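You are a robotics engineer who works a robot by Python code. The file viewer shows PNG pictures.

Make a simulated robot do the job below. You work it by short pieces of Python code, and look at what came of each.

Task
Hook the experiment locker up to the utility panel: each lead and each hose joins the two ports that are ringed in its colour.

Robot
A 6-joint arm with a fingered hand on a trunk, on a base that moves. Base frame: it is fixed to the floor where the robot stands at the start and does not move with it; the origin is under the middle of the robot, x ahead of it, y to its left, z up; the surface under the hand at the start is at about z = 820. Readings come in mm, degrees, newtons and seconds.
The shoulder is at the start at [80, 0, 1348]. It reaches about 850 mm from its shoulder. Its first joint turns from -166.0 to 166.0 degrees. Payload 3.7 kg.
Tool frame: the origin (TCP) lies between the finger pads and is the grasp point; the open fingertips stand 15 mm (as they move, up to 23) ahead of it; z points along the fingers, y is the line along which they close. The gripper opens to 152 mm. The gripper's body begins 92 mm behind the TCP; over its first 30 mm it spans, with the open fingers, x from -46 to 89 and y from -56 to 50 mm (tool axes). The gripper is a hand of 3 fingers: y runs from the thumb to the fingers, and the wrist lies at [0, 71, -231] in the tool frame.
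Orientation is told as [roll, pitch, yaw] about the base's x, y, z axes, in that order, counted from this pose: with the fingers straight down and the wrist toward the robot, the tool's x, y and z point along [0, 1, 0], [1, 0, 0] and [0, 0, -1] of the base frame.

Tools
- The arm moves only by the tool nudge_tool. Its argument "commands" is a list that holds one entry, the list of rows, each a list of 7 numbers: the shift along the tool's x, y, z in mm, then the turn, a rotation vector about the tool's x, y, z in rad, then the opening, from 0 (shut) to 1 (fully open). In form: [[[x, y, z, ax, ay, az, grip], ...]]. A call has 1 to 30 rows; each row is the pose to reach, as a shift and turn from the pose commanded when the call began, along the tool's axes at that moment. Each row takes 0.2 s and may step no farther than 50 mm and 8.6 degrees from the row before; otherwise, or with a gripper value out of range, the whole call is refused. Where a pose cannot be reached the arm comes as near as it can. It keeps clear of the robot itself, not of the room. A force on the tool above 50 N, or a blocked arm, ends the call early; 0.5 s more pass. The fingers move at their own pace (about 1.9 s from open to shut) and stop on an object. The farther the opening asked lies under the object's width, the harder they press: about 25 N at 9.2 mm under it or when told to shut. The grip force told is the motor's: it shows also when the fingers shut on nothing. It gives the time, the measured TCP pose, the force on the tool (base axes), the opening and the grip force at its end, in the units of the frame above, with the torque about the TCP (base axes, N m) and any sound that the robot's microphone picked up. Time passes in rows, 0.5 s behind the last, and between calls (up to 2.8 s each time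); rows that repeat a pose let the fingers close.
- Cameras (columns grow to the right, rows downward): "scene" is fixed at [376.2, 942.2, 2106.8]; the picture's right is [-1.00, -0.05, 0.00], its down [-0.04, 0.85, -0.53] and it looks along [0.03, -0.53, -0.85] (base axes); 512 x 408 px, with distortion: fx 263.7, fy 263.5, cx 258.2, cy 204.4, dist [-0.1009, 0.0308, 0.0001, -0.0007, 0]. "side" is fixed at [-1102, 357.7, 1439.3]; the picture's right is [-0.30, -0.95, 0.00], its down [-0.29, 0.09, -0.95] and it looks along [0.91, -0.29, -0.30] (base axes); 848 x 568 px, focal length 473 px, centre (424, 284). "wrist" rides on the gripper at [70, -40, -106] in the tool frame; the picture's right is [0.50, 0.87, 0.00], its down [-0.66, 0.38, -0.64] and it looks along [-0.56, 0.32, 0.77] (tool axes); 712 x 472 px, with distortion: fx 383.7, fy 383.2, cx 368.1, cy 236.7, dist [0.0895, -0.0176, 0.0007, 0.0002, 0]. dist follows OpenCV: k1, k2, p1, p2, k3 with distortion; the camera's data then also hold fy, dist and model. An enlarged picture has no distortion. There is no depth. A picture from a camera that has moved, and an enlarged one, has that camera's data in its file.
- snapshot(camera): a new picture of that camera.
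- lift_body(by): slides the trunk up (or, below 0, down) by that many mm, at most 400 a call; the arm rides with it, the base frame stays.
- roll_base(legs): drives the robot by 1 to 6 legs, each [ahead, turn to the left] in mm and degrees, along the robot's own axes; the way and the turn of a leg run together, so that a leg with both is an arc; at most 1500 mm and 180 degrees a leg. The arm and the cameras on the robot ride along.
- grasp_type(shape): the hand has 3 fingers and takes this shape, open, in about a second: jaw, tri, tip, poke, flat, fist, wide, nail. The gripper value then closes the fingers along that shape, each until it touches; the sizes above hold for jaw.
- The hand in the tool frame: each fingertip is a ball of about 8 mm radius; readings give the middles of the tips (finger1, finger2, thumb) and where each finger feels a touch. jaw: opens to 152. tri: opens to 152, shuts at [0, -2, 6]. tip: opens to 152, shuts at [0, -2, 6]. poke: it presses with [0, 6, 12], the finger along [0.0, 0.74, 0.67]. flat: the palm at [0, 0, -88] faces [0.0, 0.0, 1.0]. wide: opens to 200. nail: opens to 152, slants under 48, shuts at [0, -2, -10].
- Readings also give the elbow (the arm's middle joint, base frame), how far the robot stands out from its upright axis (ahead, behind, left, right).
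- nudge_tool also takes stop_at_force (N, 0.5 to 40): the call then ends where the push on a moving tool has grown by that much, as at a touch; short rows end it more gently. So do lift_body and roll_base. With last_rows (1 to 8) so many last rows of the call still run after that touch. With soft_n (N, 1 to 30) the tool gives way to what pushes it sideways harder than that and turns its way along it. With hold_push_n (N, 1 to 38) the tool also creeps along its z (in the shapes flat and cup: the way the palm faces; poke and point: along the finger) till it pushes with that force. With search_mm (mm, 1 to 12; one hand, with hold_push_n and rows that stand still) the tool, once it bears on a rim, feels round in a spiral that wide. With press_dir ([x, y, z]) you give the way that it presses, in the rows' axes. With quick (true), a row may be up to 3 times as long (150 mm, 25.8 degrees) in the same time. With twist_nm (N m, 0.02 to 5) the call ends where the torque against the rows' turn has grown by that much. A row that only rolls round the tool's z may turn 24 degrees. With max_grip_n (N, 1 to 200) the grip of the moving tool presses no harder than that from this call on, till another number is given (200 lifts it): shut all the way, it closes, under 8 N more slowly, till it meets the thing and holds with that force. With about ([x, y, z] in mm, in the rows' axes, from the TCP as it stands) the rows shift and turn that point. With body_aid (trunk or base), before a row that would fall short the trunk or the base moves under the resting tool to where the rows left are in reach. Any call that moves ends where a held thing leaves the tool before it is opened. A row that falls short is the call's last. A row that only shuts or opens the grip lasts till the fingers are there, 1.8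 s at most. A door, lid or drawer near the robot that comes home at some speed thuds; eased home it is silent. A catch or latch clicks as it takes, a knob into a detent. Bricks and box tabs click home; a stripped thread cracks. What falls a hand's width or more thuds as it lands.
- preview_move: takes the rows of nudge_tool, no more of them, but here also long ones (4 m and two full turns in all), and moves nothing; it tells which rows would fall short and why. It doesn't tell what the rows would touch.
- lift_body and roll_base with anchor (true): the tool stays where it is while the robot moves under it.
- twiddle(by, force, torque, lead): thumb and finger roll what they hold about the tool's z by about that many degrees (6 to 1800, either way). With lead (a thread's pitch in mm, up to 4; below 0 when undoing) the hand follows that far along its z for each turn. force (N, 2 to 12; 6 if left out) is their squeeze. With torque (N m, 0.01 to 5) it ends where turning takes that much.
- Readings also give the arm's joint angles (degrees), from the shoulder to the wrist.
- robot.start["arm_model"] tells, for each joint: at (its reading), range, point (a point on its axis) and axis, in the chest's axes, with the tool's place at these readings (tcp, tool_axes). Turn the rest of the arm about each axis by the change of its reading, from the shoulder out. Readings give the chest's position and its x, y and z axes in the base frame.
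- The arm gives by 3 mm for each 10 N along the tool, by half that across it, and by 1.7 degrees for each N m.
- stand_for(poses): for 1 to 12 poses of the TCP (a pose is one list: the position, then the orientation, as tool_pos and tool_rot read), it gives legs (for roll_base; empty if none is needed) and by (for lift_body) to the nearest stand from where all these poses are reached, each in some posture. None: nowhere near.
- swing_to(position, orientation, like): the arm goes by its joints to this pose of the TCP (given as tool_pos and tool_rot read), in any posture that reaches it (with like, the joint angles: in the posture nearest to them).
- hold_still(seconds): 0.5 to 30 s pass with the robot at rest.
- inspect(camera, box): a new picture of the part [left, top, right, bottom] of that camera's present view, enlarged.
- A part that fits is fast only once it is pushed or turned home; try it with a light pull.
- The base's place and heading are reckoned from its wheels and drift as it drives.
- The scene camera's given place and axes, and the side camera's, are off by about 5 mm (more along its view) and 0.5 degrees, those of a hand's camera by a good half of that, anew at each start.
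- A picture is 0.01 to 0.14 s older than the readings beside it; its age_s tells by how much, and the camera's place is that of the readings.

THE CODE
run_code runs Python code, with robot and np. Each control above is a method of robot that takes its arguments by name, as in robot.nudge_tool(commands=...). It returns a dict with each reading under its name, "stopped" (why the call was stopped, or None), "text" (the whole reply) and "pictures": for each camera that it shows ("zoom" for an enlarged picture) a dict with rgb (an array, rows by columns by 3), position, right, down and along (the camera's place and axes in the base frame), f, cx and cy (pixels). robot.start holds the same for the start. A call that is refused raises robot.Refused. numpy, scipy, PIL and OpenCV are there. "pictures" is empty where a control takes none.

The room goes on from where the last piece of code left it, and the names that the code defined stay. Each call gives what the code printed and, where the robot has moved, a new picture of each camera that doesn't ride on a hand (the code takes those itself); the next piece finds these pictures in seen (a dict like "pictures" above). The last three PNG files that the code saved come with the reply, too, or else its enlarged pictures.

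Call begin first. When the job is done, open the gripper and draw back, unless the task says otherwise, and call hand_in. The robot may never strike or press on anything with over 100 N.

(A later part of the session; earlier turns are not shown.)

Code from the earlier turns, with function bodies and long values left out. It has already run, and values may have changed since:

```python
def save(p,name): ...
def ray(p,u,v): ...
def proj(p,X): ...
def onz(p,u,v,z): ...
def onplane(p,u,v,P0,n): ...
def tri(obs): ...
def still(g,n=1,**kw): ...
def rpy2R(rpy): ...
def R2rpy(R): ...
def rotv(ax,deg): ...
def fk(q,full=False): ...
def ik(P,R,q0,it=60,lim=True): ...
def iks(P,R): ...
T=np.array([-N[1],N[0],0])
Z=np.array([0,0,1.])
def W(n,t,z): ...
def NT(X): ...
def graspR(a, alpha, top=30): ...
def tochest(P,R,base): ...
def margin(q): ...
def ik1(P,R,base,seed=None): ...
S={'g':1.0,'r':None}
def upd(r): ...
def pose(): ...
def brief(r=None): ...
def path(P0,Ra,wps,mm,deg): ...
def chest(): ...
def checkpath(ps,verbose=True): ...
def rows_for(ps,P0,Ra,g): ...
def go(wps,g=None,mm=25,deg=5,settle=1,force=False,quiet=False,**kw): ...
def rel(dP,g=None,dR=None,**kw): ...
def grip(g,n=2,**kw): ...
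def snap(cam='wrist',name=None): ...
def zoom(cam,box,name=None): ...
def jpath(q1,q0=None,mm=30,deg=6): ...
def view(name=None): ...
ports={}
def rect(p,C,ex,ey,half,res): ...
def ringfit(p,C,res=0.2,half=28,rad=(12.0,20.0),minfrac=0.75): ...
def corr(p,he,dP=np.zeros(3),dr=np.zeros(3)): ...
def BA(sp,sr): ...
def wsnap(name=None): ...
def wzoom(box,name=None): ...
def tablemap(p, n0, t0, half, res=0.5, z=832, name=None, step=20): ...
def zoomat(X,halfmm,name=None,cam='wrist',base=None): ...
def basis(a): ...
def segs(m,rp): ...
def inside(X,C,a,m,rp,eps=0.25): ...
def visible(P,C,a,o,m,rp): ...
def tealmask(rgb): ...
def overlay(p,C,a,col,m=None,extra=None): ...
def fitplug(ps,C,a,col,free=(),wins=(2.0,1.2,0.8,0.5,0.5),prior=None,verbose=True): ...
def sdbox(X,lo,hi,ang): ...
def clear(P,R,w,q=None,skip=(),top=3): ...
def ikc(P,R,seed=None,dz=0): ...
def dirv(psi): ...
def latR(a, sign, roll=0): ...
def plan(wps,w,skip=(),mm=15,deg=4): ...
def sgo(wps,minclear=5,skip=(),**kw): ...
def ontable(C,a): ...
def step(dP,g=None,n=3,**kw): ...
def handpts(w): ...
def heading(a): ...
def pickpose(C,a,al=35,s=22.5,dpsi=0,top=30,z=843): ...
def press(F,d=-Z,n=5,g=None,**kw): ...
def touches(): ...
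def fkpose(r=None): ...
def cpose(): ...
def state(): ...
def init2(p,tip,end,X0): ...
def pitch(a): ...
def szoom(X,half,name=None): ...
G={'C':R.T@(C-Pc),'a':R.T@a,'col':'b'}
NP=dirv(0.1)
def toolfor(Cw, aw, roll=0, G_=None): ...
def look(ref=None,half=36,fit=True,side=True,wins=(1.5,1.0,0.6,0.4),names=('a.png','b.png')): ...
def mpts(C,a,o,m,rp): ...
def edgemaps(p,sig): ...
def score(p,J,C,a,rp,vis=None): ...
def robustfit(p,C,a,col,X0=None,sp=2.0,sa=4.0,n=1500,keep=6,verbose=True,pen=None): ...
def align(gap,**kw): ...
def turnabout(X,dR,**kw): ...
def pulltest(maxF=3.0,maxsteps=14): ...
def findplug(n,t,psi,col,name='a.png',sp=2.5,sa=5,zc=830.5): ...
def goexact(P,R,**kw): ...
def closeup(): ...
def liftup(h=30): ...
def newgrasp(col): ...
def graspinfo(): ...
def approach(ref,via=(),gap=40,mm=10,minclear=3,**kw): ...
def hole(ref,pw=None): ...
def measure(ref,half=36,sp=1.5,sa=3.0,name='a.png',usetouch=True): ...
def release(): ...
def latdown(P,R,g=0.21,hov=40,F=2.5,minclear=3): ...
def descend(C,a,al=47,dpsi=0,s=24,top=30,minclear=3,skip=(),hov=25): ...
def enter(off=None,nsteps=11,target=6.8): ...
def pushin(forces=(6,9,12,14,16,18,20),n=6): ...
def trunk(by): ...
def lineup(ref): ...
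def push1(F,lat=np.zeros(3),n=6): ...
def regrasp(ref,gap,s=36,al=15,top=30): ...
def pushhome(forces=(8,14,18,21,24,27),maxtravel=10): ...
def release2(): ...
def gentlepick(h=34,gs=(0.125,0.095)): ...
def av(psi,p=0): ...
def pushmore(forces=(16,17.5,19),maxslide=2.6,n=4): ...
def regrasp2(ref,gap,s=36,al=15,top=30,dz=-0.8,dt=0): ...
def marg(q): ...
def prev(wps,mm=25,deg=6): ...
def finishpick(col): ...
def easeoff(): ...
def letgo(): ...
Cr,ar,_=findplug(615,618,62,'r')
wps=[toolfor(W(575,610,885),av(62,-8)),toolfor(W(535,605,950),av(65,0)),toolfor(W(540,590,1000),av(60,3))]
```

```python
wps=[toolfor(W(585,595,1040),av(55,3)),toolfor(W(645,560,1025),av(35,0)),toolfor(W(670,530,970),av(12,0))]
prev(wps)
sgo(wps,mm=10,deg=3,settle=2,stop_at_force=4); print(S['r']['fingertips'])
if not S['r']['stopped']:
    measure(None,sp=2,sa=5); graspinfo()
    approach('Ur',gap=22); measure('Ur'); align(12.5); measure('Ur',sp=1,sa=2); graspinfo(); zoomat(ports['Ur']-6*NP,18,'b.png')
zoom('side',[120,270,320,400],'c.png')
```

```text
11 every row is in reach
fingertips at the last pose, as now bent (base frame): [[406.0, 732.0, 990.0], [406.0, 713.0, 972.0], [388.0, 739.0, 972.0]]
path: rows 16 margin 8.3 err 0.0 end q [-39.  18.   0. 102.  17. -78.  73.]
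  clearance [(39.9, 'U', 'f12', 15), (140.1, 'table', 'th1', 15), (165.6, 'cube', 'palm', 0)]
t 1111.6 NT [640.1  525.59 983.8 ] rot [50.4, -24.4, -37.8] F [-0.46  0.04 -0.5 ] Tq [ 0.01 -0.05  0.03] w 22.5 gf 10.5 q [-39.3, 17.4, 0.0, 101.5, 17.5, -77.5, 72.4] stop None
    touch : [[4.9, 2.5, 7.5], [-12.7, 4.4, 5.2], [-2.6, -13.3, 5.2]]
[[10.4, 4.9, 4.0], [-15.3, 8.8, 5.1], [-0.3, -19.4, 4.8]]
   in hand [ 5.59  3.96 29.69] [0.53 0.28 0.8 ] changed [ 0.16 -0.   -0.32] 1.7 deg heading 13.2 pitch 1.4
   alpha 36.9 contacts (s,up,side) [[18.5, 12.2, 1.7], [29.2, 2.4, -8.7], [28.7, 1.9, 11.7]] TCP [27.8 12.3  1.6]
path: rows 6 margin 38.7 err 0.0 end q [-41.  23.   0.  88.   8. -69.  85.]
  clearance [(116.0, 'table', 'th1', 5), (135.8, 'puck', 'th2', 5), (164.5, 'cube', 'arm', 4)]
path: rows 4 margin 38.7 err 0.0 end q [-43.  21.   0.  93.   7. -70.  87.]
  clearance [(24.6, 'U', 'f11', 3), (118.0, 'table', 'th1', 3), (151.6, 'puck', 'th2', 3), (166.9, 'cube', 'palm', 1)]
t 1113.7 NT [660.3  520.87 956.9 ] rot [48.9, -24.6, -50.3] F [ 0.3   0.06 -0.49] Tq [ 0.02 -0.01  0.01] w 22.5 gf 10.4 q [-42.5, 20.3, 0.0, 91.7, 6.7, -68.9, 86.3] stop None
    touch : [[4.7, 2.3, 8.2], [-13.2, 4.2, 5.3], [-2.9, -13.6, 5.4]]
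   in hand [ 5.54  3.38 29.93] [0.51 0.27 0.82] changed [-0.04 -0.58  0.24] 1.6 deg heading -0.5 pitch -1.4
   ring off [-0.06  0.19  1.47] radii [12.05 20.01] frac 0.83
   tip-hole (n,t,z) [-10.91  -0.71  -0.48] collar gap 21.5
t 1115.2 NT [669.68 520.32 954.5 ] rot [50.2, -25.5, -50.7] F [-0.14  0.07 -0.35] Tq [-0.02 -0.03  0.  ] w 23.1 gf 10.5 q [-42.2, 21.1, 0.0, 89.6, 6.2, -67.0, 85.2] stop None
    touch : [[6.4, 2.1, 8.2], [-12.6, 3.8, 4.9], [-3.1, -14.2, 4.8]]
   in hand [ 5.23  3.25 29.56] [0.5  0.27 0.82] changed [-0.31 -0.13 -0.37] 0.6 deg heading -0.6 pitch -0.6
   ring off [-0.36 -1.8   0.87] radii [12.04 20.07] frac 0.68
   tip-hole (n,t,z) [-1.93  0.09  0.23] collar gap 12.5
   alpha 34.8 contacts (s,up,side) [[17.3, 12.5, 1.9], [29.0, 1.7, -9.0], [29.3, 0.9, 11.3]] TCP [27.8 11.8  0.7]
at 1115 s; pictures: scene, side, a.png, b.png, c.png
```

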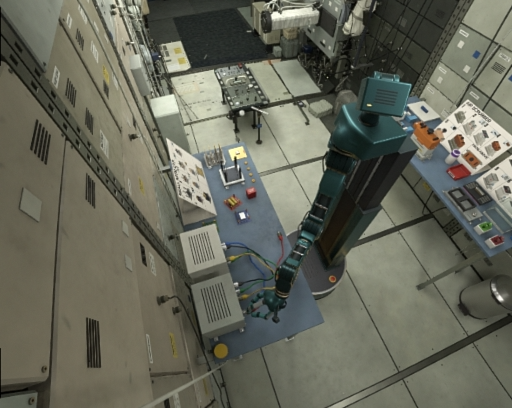

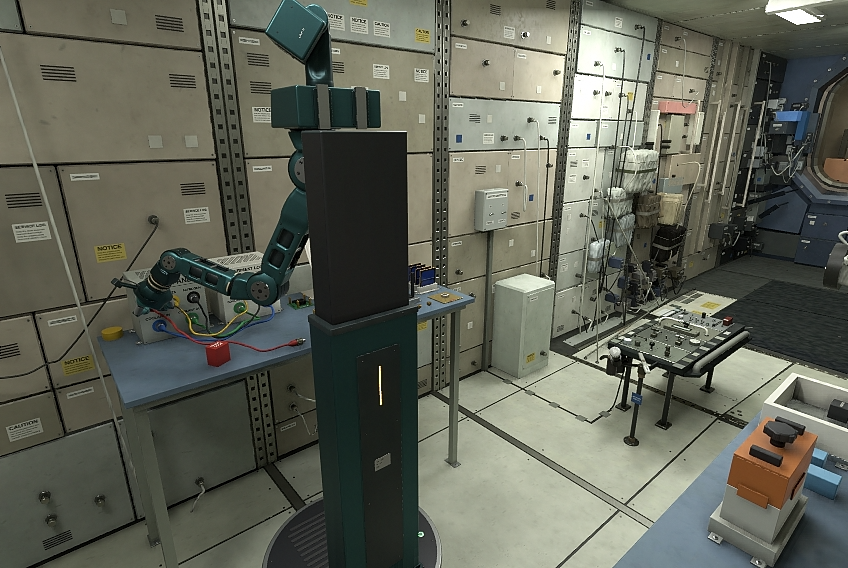

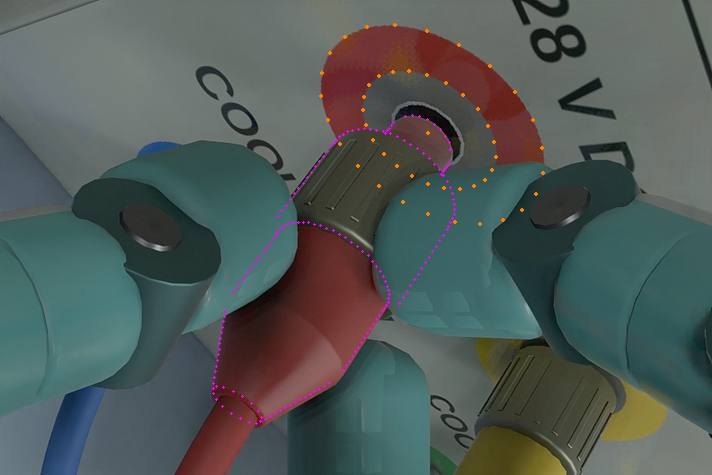

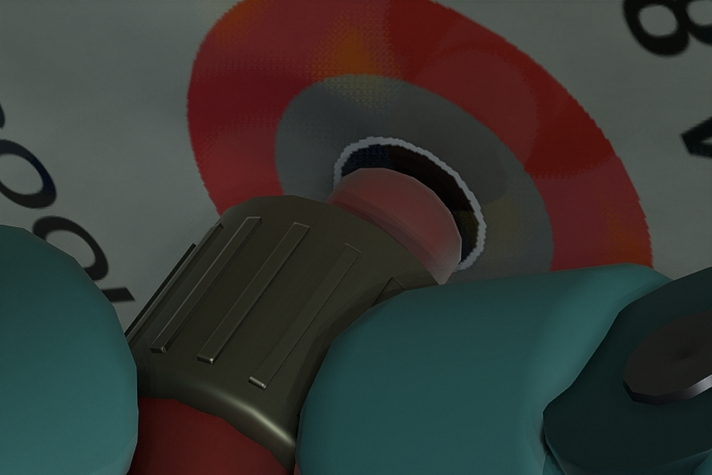

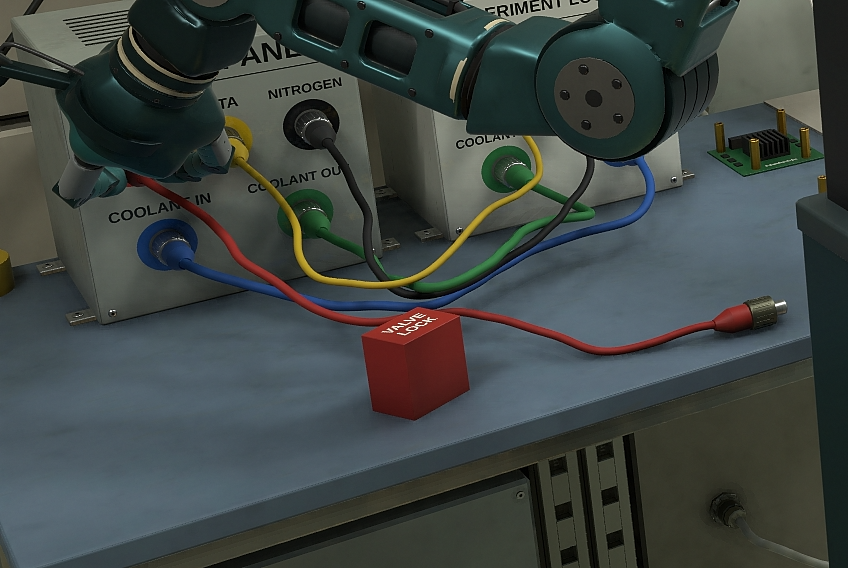

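```python
enter(off=0.0*Z); brief(); zoomat(ports['Ur']-8*NP,20,'a.png')
zoomat(ports['Ur']-20*NP,40,'c.png',cam='scene'); zoomat(ports['Ur']-20*NP,40,'b.png',cam='side')
```

```text
F [ 0.02 -0.02 -0.31] gap~10.4 cmd 11.4 gf 10.4 
   F [-0.16 -0.36 -0.5 ] gap~10.6 cmd 10.6 gf 12.5 
   F [ 0.05  0.25 -0.49] gap~10.6 cmd 9.8 gf 12.0 
   F [ 0.02  0.2  -0.2 ] gap~9.1 cmd 9.0 gf 11.5 
   F [ 0.   -0.55 -0.55] gap~8.2 cmd 8.2 gf 11.7 
   F [-1.45 -0.98 -0.17] gap~7.2 cmd 7.4 gf 10.3 
   F [-1.5  -0.48 -0.56] gap~6.9 cmd 6.6 gf 10.2 
   F [-2.06 -0.98 -0.27] gap~6.8 cmd 5.8 gf 16.0 
   F [-2.02 -0.46  1.08] gap~6.9 cmd 5.0 gf 15.1 
t 1126.2 NT [674.92 521.01 955.1 ] rot [50.3, -25.5, -50.8] F [-2.02 -0.46  1.08] Tq [-0.02 -0.03  0.01] w 22.3 gf 15.1 q [-41.6, 21.8, 0.0, 88.3, 6.6, -66.6, 84.5] stop None
    touch : [[4.8, 1.9, 9.9], [-13.8, 3.5, 5.4], [-3.1, -13.5, 4.9]]
at 1126 s; pictures: scene, side, a.png, c.png, b.png
```

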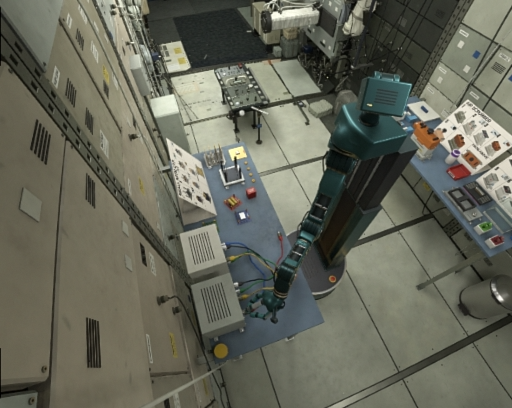

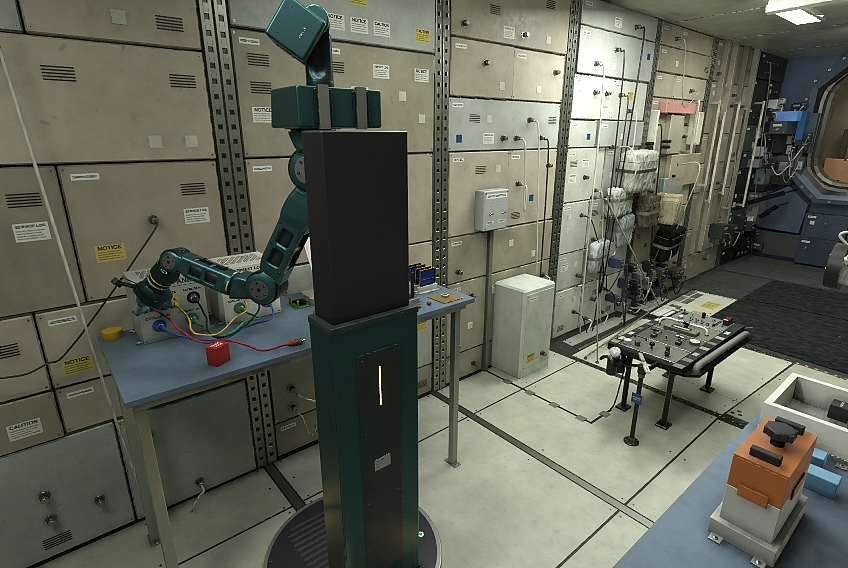

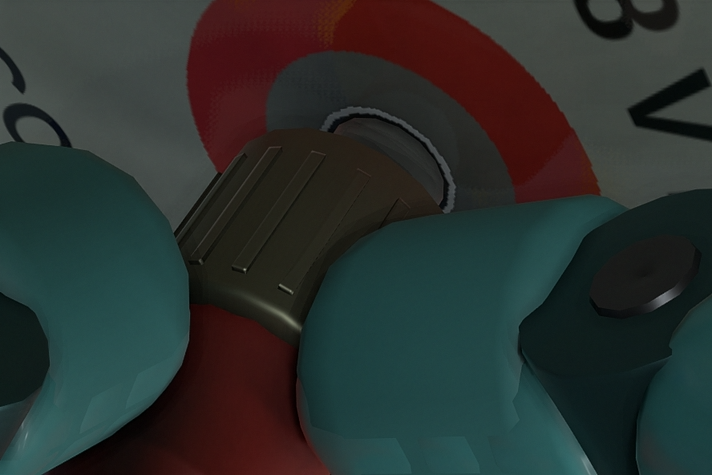

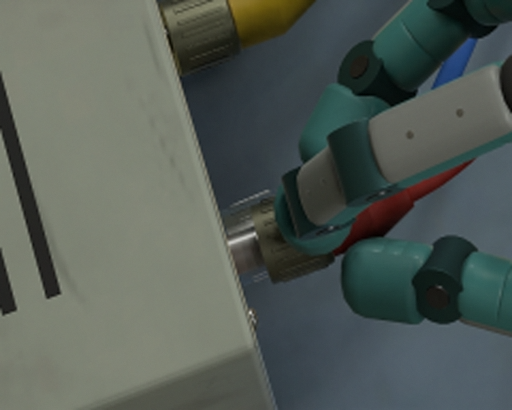

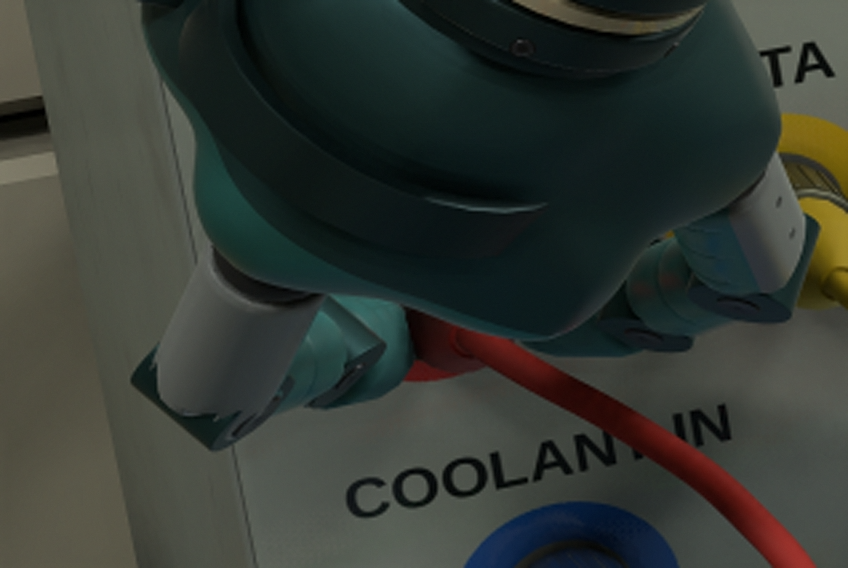

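```python
r=push1(4.5,-1.2*Z-0.3*T,n=4); print(r.get('touch'))
if not r['stopped']: r=push1(6.5,-0.5*Z-0.2*T,n=5); print(r.get('touch'))
zoomat(ports['Ur']-8*NP,20,'a.png'); zoomat(ports['Ur']-20*NP,40,'c.png',cam='scene'); zoomat(ports['Ur']-20*NP,40,'b.png',cam='side')
```

```text
push 4.5 F [-3.68 -0.4   1.59] TCP [675.9  520.25 955.96] gf 16.5 heard None 
[[5.8, 3.6, 9.8], [-12.6, 3.3, 4.5], [-3.2, -13.9, 5.2]]
   push 6.5 F [-5.29 -0.67  3.17] TCP [676.22 521.18 956.06] gf 17.8 heard None 
[[6.2, 3.0, 10.1], [-13.6, 5.0, 5.2], [-2.5, -14.3, 4.6]]
at 1129 s; pictures: scene, side, a.png, c.png, b.png
```

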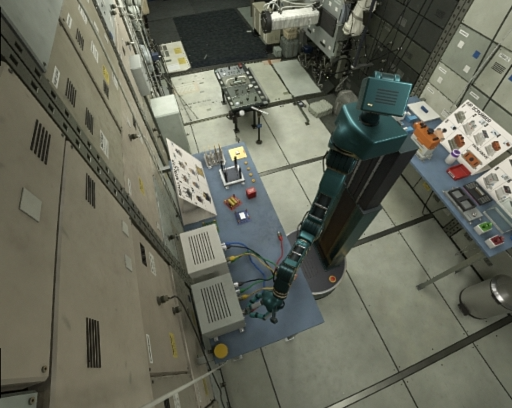

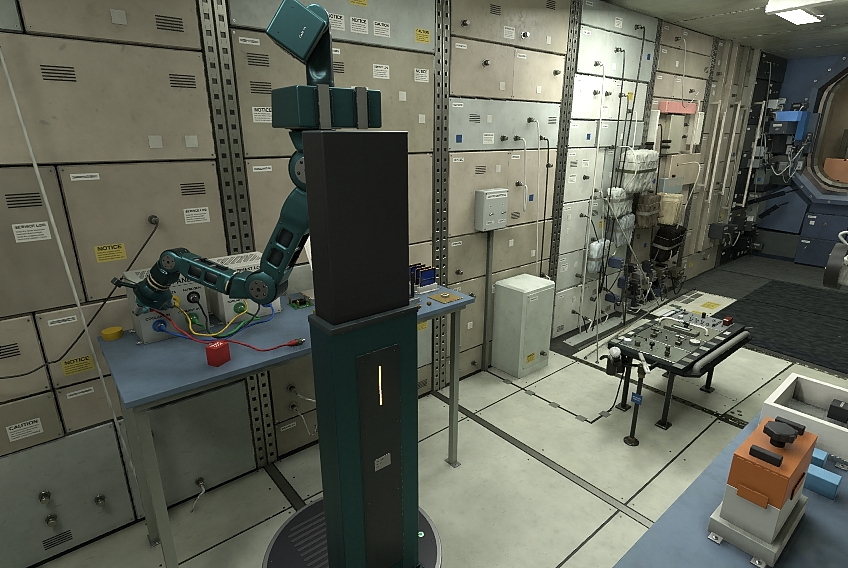

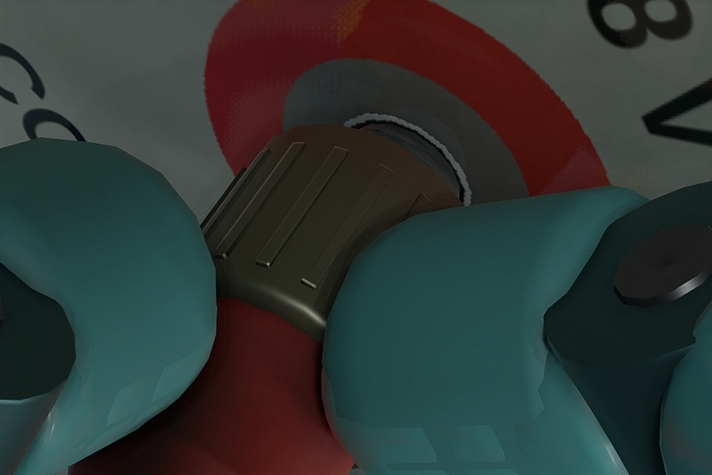

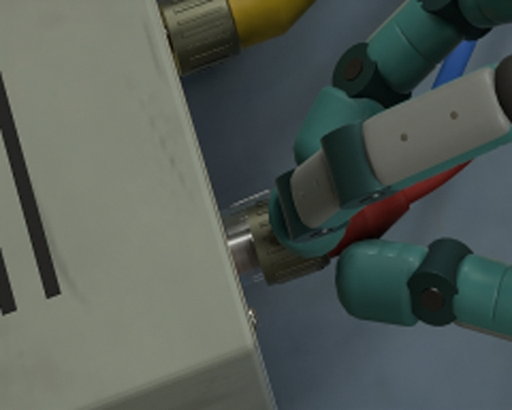

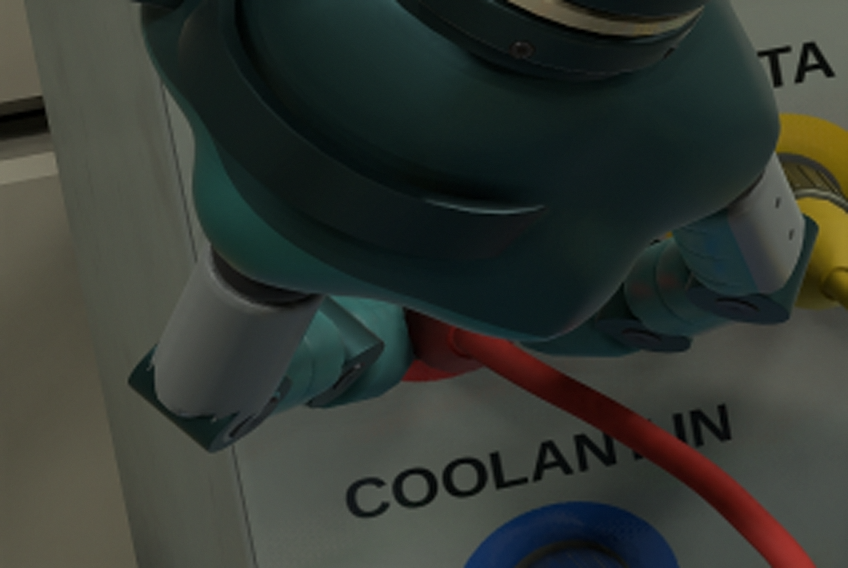

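```python
measure('Ur',sp=1.5,sa=5); graspinfo()
```

```text
in hand [ 3.5   2.85 29.35] [0.44 0.27 0.86] changed [-1.73 -0.39 -0.21] 4.3 deg heading -2.1 pitch -4.4
   ring off [-0.35  0.36  0.77] radii [12.08 20.08] frac 0.59
   tip-hole (n,t,z) [ 4.61 -1.13 -2.  ] collar gap 5.9
   alpha 30.7 contacts (s,up,side) [[15.3, 11.9, 1.0], [27.7, 0.5, -10.7], [28.4, 0.9, 11.5]] TCP [27.5 11.2  0.3]
at 1129 s; pictures: a.png
```

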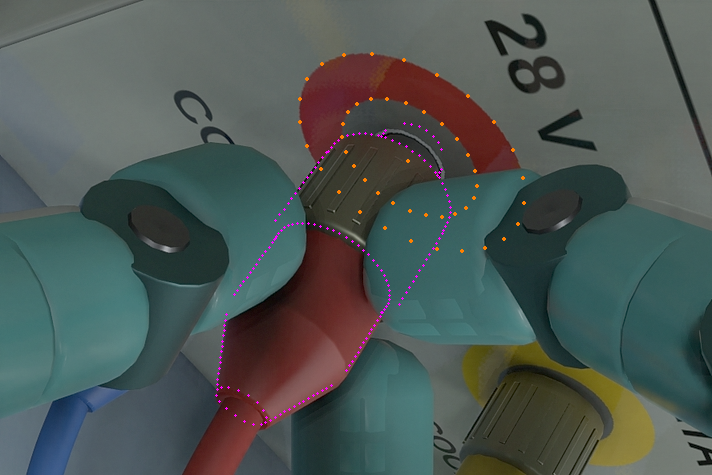

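```python
dR=rotv(Z,1.8)@rotv(np.cross(NP,Z),4.0)
Pc,_=cpose(); X=ports['Ur']+2*NP
r=rel(X+dR@(Pc-X)-Pc+1.0*Z,dR=dR,mm=2,deg=1.0,settle=3)
def push2(F,n=5):
    Fm=np.array(S['r']['mean force']); lat=np.clip((Fm-(Fm@NP)*NP+0.0*Z)*0.2,-0.6,0.6); r=push1(F,lat,n=n); print('      ',r.get('touch')); return r
r=push2(7)
if not r['stopped'] and r['mean force'][2]<3: r=push2(9.5)
measure('Ur',sp=1.5,sa=5); zoomat(ports['Ur']-20*NP,40,'c.png',cam='scene'); zoomat(ports['Ur']-20*NP,40,'b.png',cam='side')
```

```text
t 1131.1 NT [676.1  519.67 953.4 ] rot [54.7, -26.5, -50.5] F [-4.25  0.46  1.31] Tq [-0.   -0.01 -0.03] w 23.7 gf 18.1 q [-41.2, 19.4, 0.0, 88.8, 7.1, -61.7, 80.2] stop None
    touch : [[5.2, 3.6, 9.6], [-13.0, 4.1, 4.0], [-1.9, -14.0, 4.9]]
   push 7 F [-6.05 -0.26  1.81] TCP [678.14 518.7  953.72] gf 17.7 heard None 
       [[5.2, 3.1, 10.0], [-12.6, 4.3, 3.8], [-2.5, -14.2, 4.5]]
   push 9.5 F [-8.54 -0.26  2.1 ] TCP [679.03 518.96 954.27] gf 18.9 heard None 
       [[4.6, 2.9, 10.0], [-12.0, 4.2, 4.3], [-1.5, -14.5, 5.6]]
   in hand [ 4.74  2.58 28.94] [0.46 0.27 0.84] changed [ 1.23 -0.27 -0.41] 1.8 deg heading 0.5 pitch 1.2
   ring off [0.62 0.01 1.08] radii [11.99 19.88] frac 0.61
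   tip-hole (n,t,z) [ 7.49 -0.63 -0.27] collar gap 3.1
at 1134 s; pictures: scene, side, a.png, c.png, b.png
```

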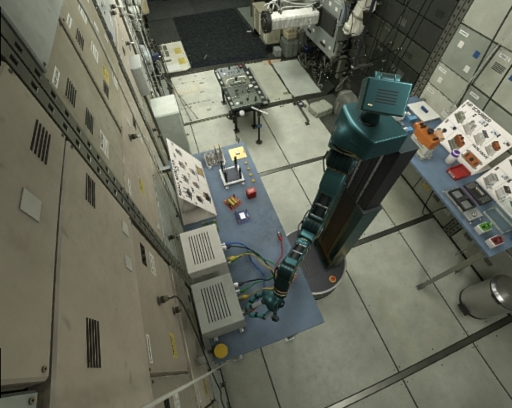

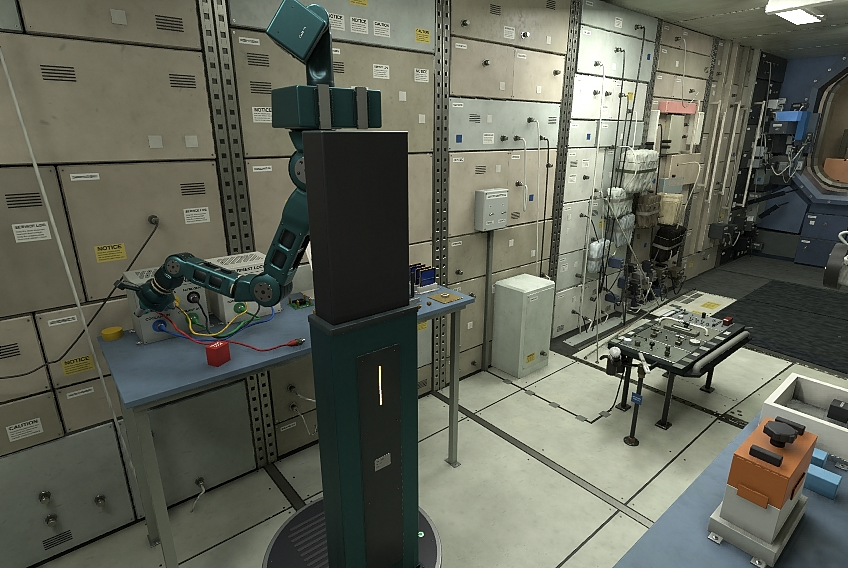

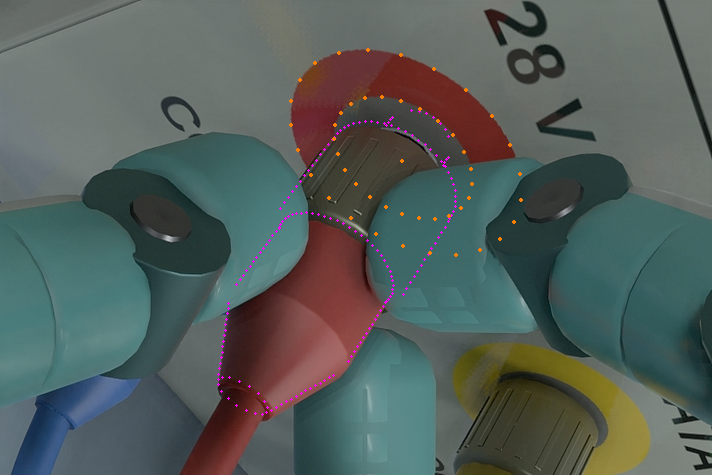

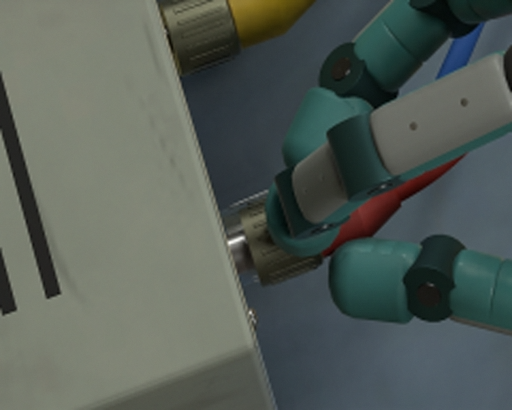

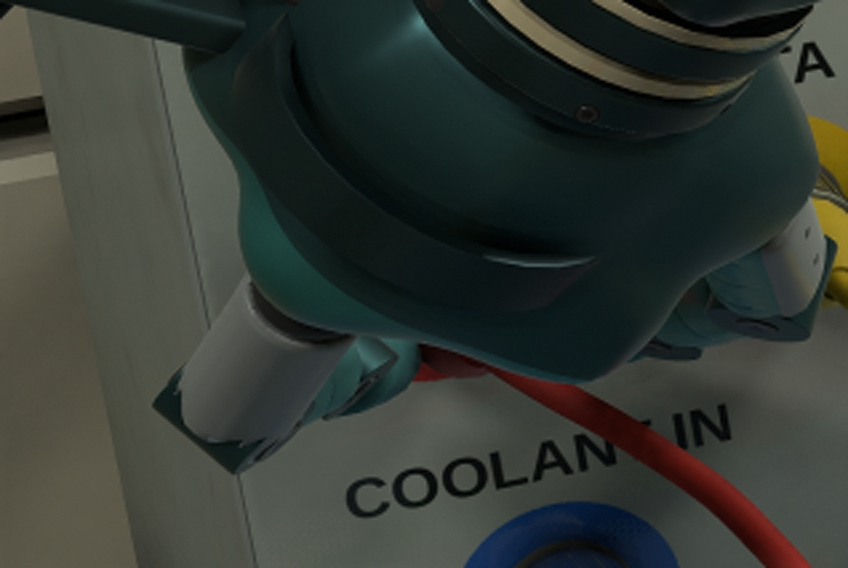

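```python
easeoff(); letgo()
zoomat(ports['Ur']-20*NP,36,'a.png')
regrasp2('Ur',4.7,dt=-0.5); zoomat(ports['Ur']-25*NP,40,'b.png'); zoomat(ports['Ur']-20*NP,45,'c.png',cam='scene')
```

```text
F [-6.42 -0.33  0.7 ] TCP [678.95 519.02 954.52] gf 18.3 
   F [-2.98  0.26 -0.03] TCP [678.93 518.87 954.59] gf 18.3 
   F [-1.08  0.05 -0.36] TCP [677.51 519.9  953.73] gf 12.2 
t 1138.5 NT [677.49 518.57 953.9 ] rot [54.6, -26.3, -50.5] F [-0.55 -0.31 -0.26] Tq [ 0.04 -0.04  0.  ] w 25.0 gf 0.0 q [-41.2, 19.5, 0.0, 88.8, 7.0, -61.9, 80.4] stop None
    touch : [None, [-14.4, 4.5, 5.6], [-2.7, -14.0, 4.9]]
t 1139.4 NT [676.65 518.37 953.7 ] rot [54.7, -26.3, -50.7] F [0.66 0.09 0.06] Tq [-0.06 -0.02  0.04] w 29.6 gf 0.0 q [-41.3, 19.2, 0.0, 89.3, 6.9, -62.0, 80.6] stop None
    touch : [None, [-14.6, 4.3, 4.8], [-4.2, -15.2, 5.2]]
t 1140.4 NT [671.22 519.05 955.6 ] rot [54.6, -26.3, -50.6] F [0.21 0.5  0.03] Tq [0.01 0.02 0.  ] w 34.6 gf 0.0 q [-41.8, 18.7, 0.0, 90.4, 6.5, -62.5, 81.1] stop None
t 1141.1 NT [667.58 519.66 956.6 ] rot [54.8, -26.3, -50.5] F [ 0.03  0.25 -0.15] Tq [0.01 0.02 0.04] w 34.6 gf 0.1 q [-42.2, 18.2, 0.0, 91.5, 6.1, -63.1, 81.7] stop None
path: rows 6 margin 54.5 err 0.0 end q [-46.  12.   0.  88.  -6. -41.  84.]
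  clearance [(15.8, 'U', 'f12', 0), (105.3, 'table', 'f21', 5), (121.7, 'cube', 'arm', 5), (143.3, 'puck', 'th2', 0)]
t 1143.5 NT [662.45 517.64 953.6 ] rot [72.4, -28.9, -59.4] F [-0.13  0.07  0.04] Tq [0.03 0.03 0.02] w 35.0 gf 0.1 q [-46.2, 11.9, 0.0, 87.8, -6.7, -41.0, 84.2] stop None
   ring off [-0.17  0.43  0.17] 0.75
t 1144.9 NT [662.88 520.05 941.8 ] rot [72.9, -28.8, -59.6] F [ 0.44  0.62 -0.21] Tq [ 0.02  0.01 -0.02] w 35.0 gf 0.2 q [-46.1, 12.0, 0.0, 85.0, -6.7, -37.8, 84.1] stop None
   cam-pose [663.25 519.89 943.53] tips [[22.1, 13.3, 5.9], [-22.3, 12.8, 5.7], [-0.2, -25.7, 6.3]] touch(world) []
at 1145 s; pictures: scene, side, a.png, b.png, c.png
```

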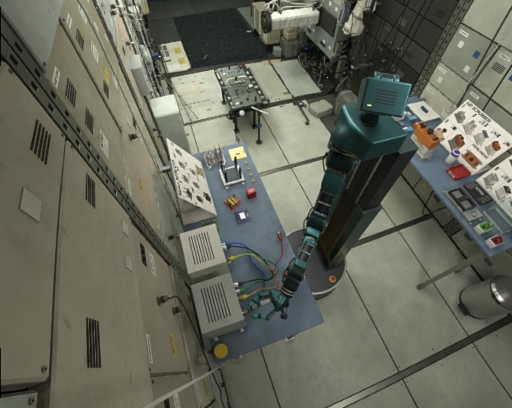

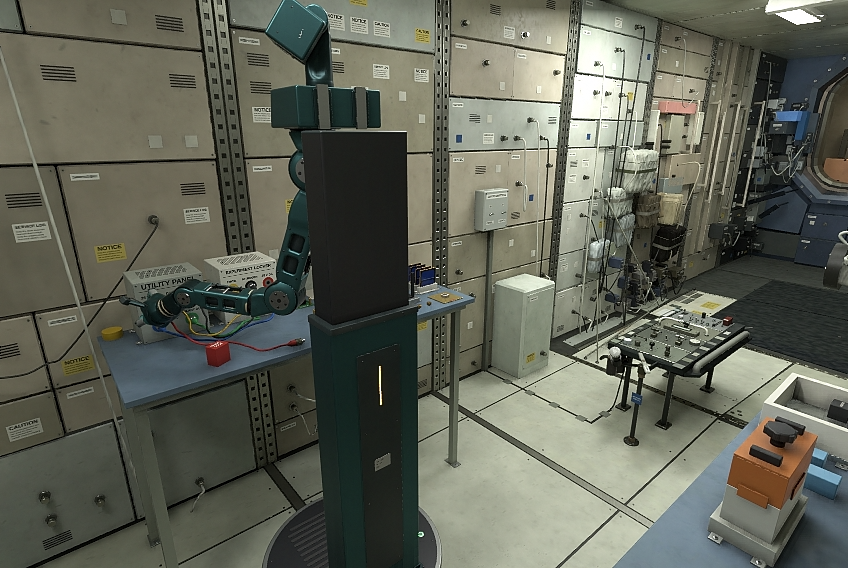

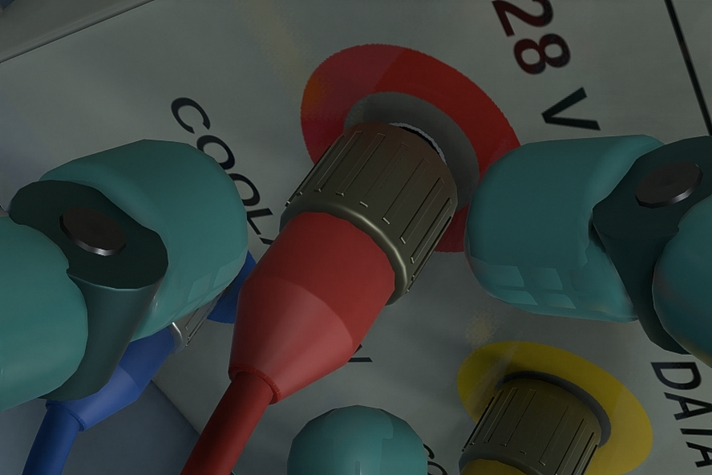

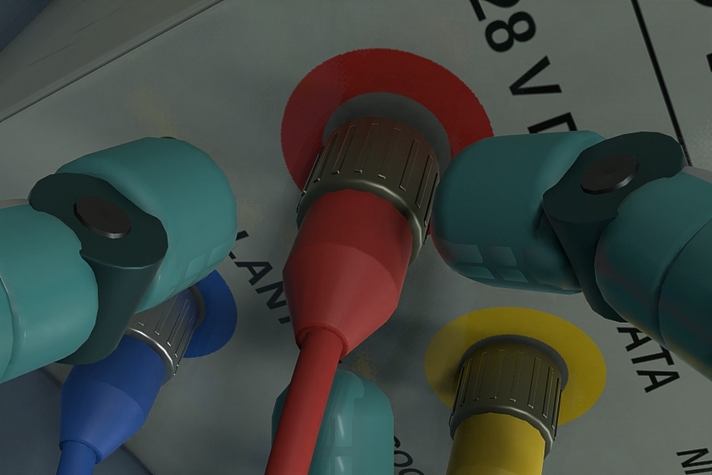

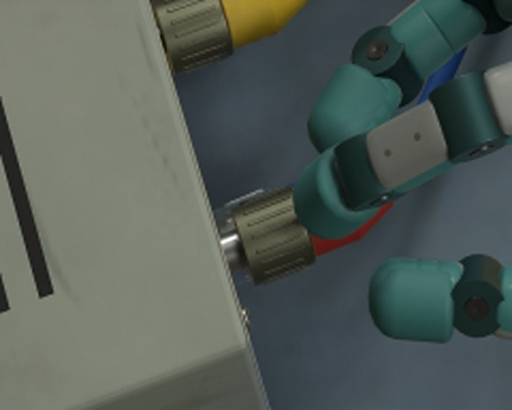

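```python
grip(0.12,3); grip(0.0,3); state()
ok=pushhome(forces=(8,14,19,23,26,29,32)); print(ok); brief(); zoomat(ports['Ur']-25*NP,40,'b.png'); zoomat(ports['Ur']-20*NP,45,'c.png',cam='scene')
```

```text
t 1146.6 NT [662.38 520.14 942.4 ] rot [72.9, -28.8, -59.6] F [-0.62 -0.32  0.08] Tq [0.   0.01 0.  ] w 17.2 gf 0.1 q [-46.2, 11.9, 0.0, 85.2, -6.8, -37.8, 84.2] stop None
   tips [[14.4, 8.9, 5.8], [-16.7, 7.6, 6.5], [-0.1, -16.4, 6.3]]
t 1147.9 NT [661.84 520.14 943.5 ] rot [72.8, -28.8, -59.6] F [-1.75 -0.14  0.28] Tq [ 0.    0.03 -0.03] w 10.4 gf 10.5 q [-46.2, 11.8, 0.0, 85.3, -6.9, -38.0, 84.3] stop None
    touch : [[7.1, 5.4, 8.8], [-9.6, 7.1, 14.2], [-0.3, -5.8, 8.9]]
   tips [[11.7, 7.6, 6.5], [-11.8, 6.8, 6.4], [0.4, -10.4, 4.6]]
   cam-pose [662.51 519.71 944.21] tips [[11.7, 7.6, 6.5], [-11.8, 6.8, 6.4], [0.4, -10.4, 4.6]] touch(world) [[673.3, 518.6, 950.5], [675.0, 508.7, 935.9], [670.3, 524.6, 938.9]]
   push 8 F [-7.31 -0.88  0.47] TCP [661.19 519.17 943.76] gf 22.1 heard None 
   push 14 F [-12.54  -1.19   0.16] TCP [661.64 519.25 943.74] gf 25.5 heard None 
   push 19 F [-18.49  -1.61  -0.17] TCP [663.01 518.82 941.94] gf 25.0 heard None 
   push 23 F [-22.06  -1.69   0.09] TCP [663.21 518.62 941.84] gf 25.5 heard None 
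   push 26 F [-25.4   -2.18   0.02] TCP [663.38 518.67 941.84] gf 25.0 heard None 
   push 29 F [-28.33  -1.42  -0.14] TCP [663.26 518.55 943.27] gf 25.1 heard None 
   push 32 F [-31.2   -1.61   0.27] TCP [663.55 518.69 943.49] gf 24.6 heard None 
False
t 1156.8 NT [663.32 519.01 942.1 ] rot [72.3, -28.8, -59.2] F [-31.2   -1.61   0.27] Tq [ 0.02  0.09 -0.11] w 10.5 gf 24.6 q [-45.4, 12.8, 0.0, 83.8, -5.2, -38.0, 83.0] stop None
    touch : [[7.8, 6.3, 11.1], [-9.9, 7.9, 13.8], [0.0, -7.3, 10.5]]
at 1157 s; pictures: scene, side, b.png, c.png
```

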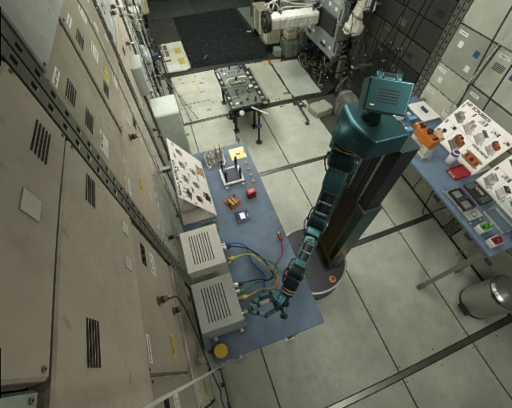

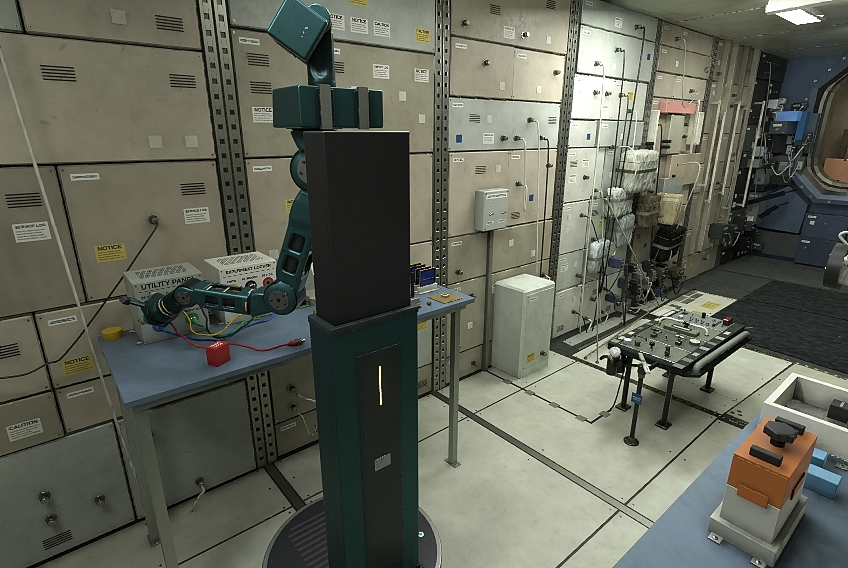

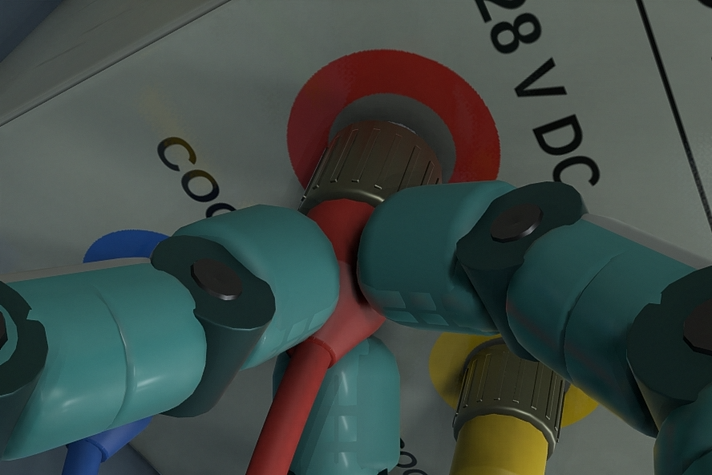

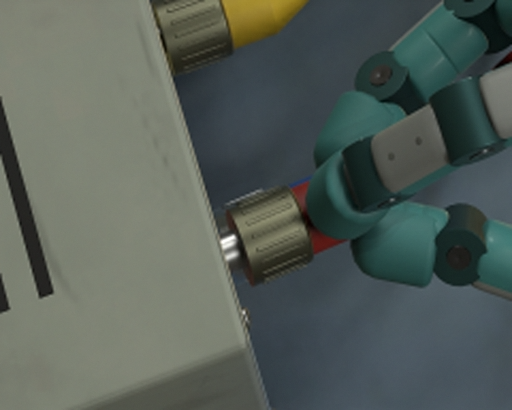

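```python
Pc,_=cpose(); R=pose()[1]
G['C']=R.T@(ports['Ur']-4*NP-Pc); G['a']=R.T@NP
measure('Ur',sp=1.2,sa=4,usetouch=False); graspinfo()
zoomat(ports['Ur']-6*NP,16,'b.png'); zoomat(ports['Ur']-15*NP,25,'c.png',cam='scene')
```

```text
in hand [14.78  2.85 34.03] [0.11 0.21 0.97] changed [ 4.85 -1.58 -6.03] 8.3 deg heading -7.3 pitch -3.9
   ring off [-0.23 -0.37  0.71] radii [12.04 20.03] frac 0.70
   tip-hole (n,t,z) [1.82 2.81 3.46] collar gap 8.7
   alpha 13.6 contacts (s,up,side) [[22.3, 0.1, -9.4], [21.3, -14.9, -19.2], [26.6, -12.9, -1.7]] TCP [35.3 -7.4 -9.3]
at 1157 s; pictures: a.png, b.png, c.png
```

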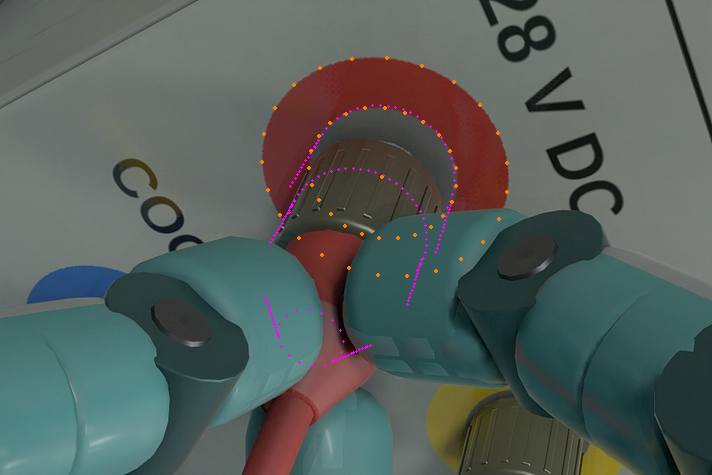

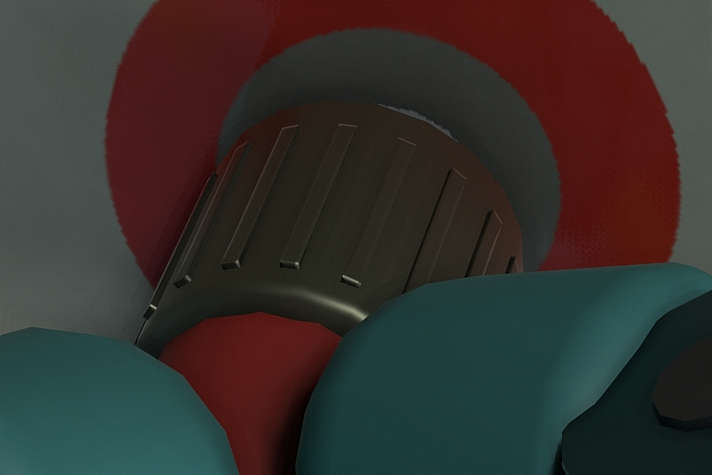

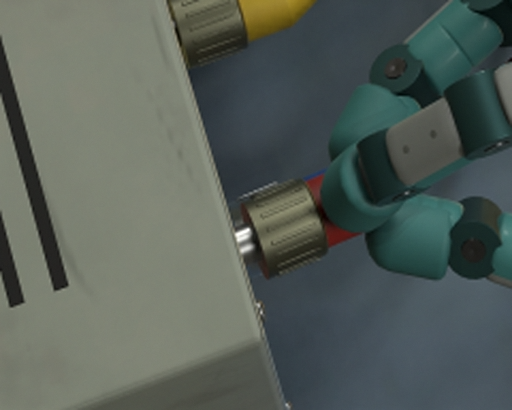

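```python
H=G['H']; zw=G['zw']
overlay(zw,H-4*NP,NP,'r').save('a.png')
C,a=robustfit(zw,H-4*NP,NP,'r',sp=0.6,sa=2.0,n=800,keep=4,verbose=False,pen=lambda C,a:3*np.sum((lambda d:d-(d@NP)*NP)(C+7*a-H)**2)+0.5*((H-C)@NP-4)**2)
print(NT(C-H),heading(a),pitch(a)); overlay(zw,C,a,'r').save('b.png')
```

```text
[-3.95 -0.68 -0.99] 3.3472779487915 5.662499117631634
at 1157 s; pictures: a.png, b.png
```

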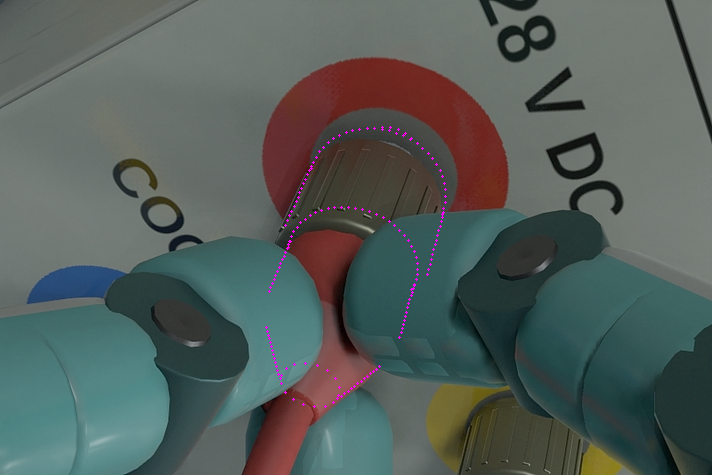

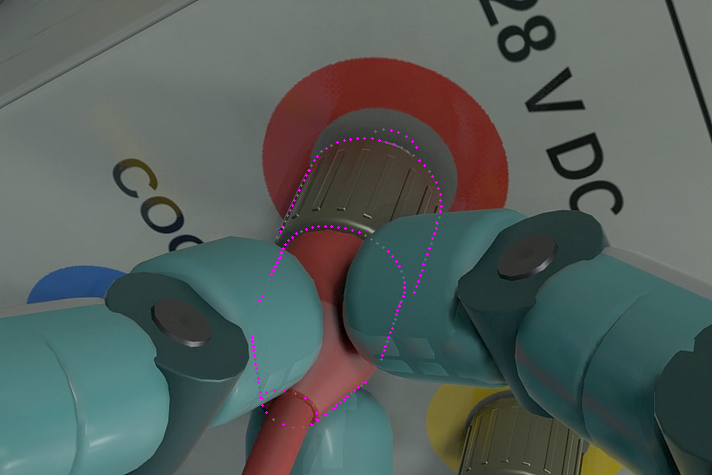

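```python
r=push1(14,np.zeros(3),n=5)
r=push1(14,2.0*T+1.0*Z,n=4)
for F in (22,27,31):
    r=push1(F,np.zeros(3),n=5)
    if r.get('heard') or r['stopped']: break
zoomat(ports['Ur']-25*NP,40,'b.png'); zoomat(ports['Ur']-20*NP,45,'c.png',cam='scene')
```

```text
push 14 F [-19.09  -0.37  -0.03] TCP [663.51 518.82 943.49] gf 25.1 heard None 
   push 14 F [-14.29  -2.75  -0.31] TCP [663.31 519.56 943.64] gf 25.2 heard None 
   push 22 F [-19.01  -3.84  -0.75] TCP [663.46 519.82 943.69] gf 25.0 heard None 
   push 27 F [-25.21  -3.7   -0.37] TCP [663.47 519.93 943.4 ] gf 24.8 heard None 
   push 31 F [-29.67  -4.27  -0.32] TCP [662.52 519.51 943.18] gf 25.4 heard None
at 1163 s; pictures: scene, side, b.png, c.png
```

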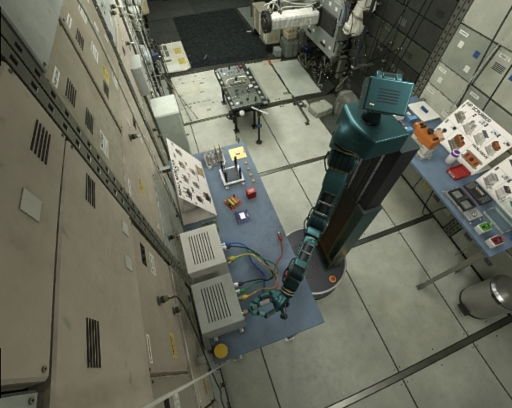

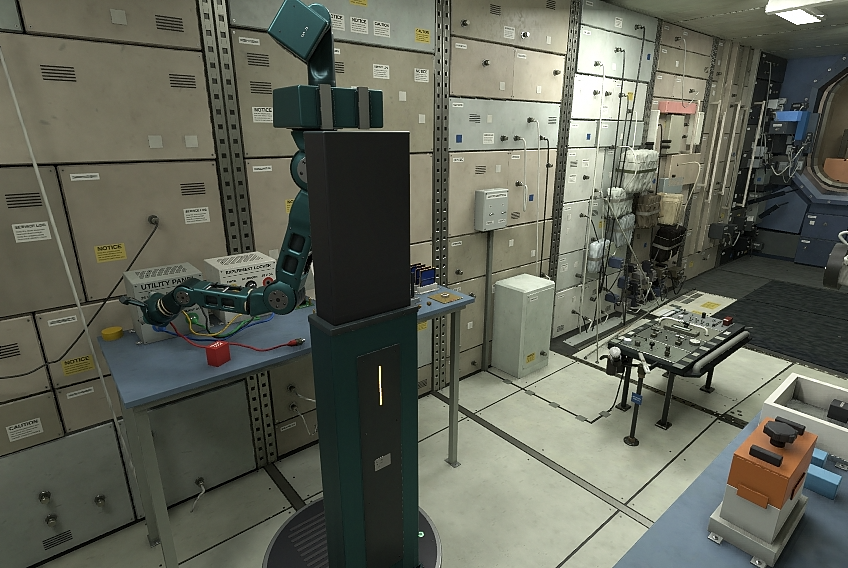

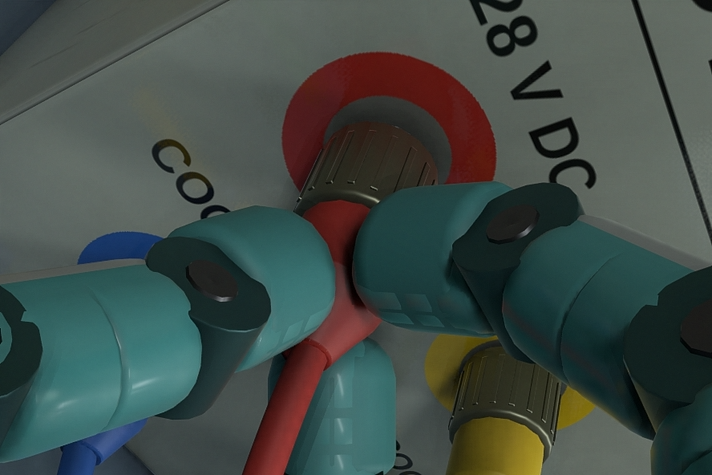

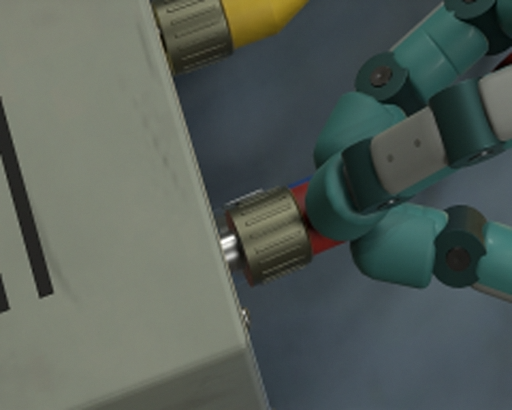

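```python
def Mh(ref,n=4):
    Fs=[];Ts=[]
    for i in range(n):
        r=upd(robot.hold_still(seconds=0.5)); Fs.append(r.get('mean force',r['contact_force'])); Ts.append(r['ft_torque'])
    F=np.mean(Fs,0); Tq=np.mean(Ts,0)*1000
    H_,o=hole(ref); Pc,_=cpose(); H_=ports[ref] if H_ is None else H_
    d=H_+3*NP-Pc; M=Tq-np.cross(d,F); print('   F',NT(F),'Tq',NT(Tq).round(0),'lever',NT(d),'M at port',NT(M).round(0)); return F,M
r=push1(15,np.zeros(3),n=8)
F,M=Mh('Ur')
```

```text
push 15 F [-17.95  -2.75  -0.01] TCP [663.4  519.9  942.21] gf 24.7 heard None 
   F [-14.93  -3.38  -0.01] Tq [ -21.  127. -213.] lever [48.03  0.5  -0.18] M at port [-21. 124. -58.]
at 1167 s; pictures: scene, side, 2006_zoom.png
```

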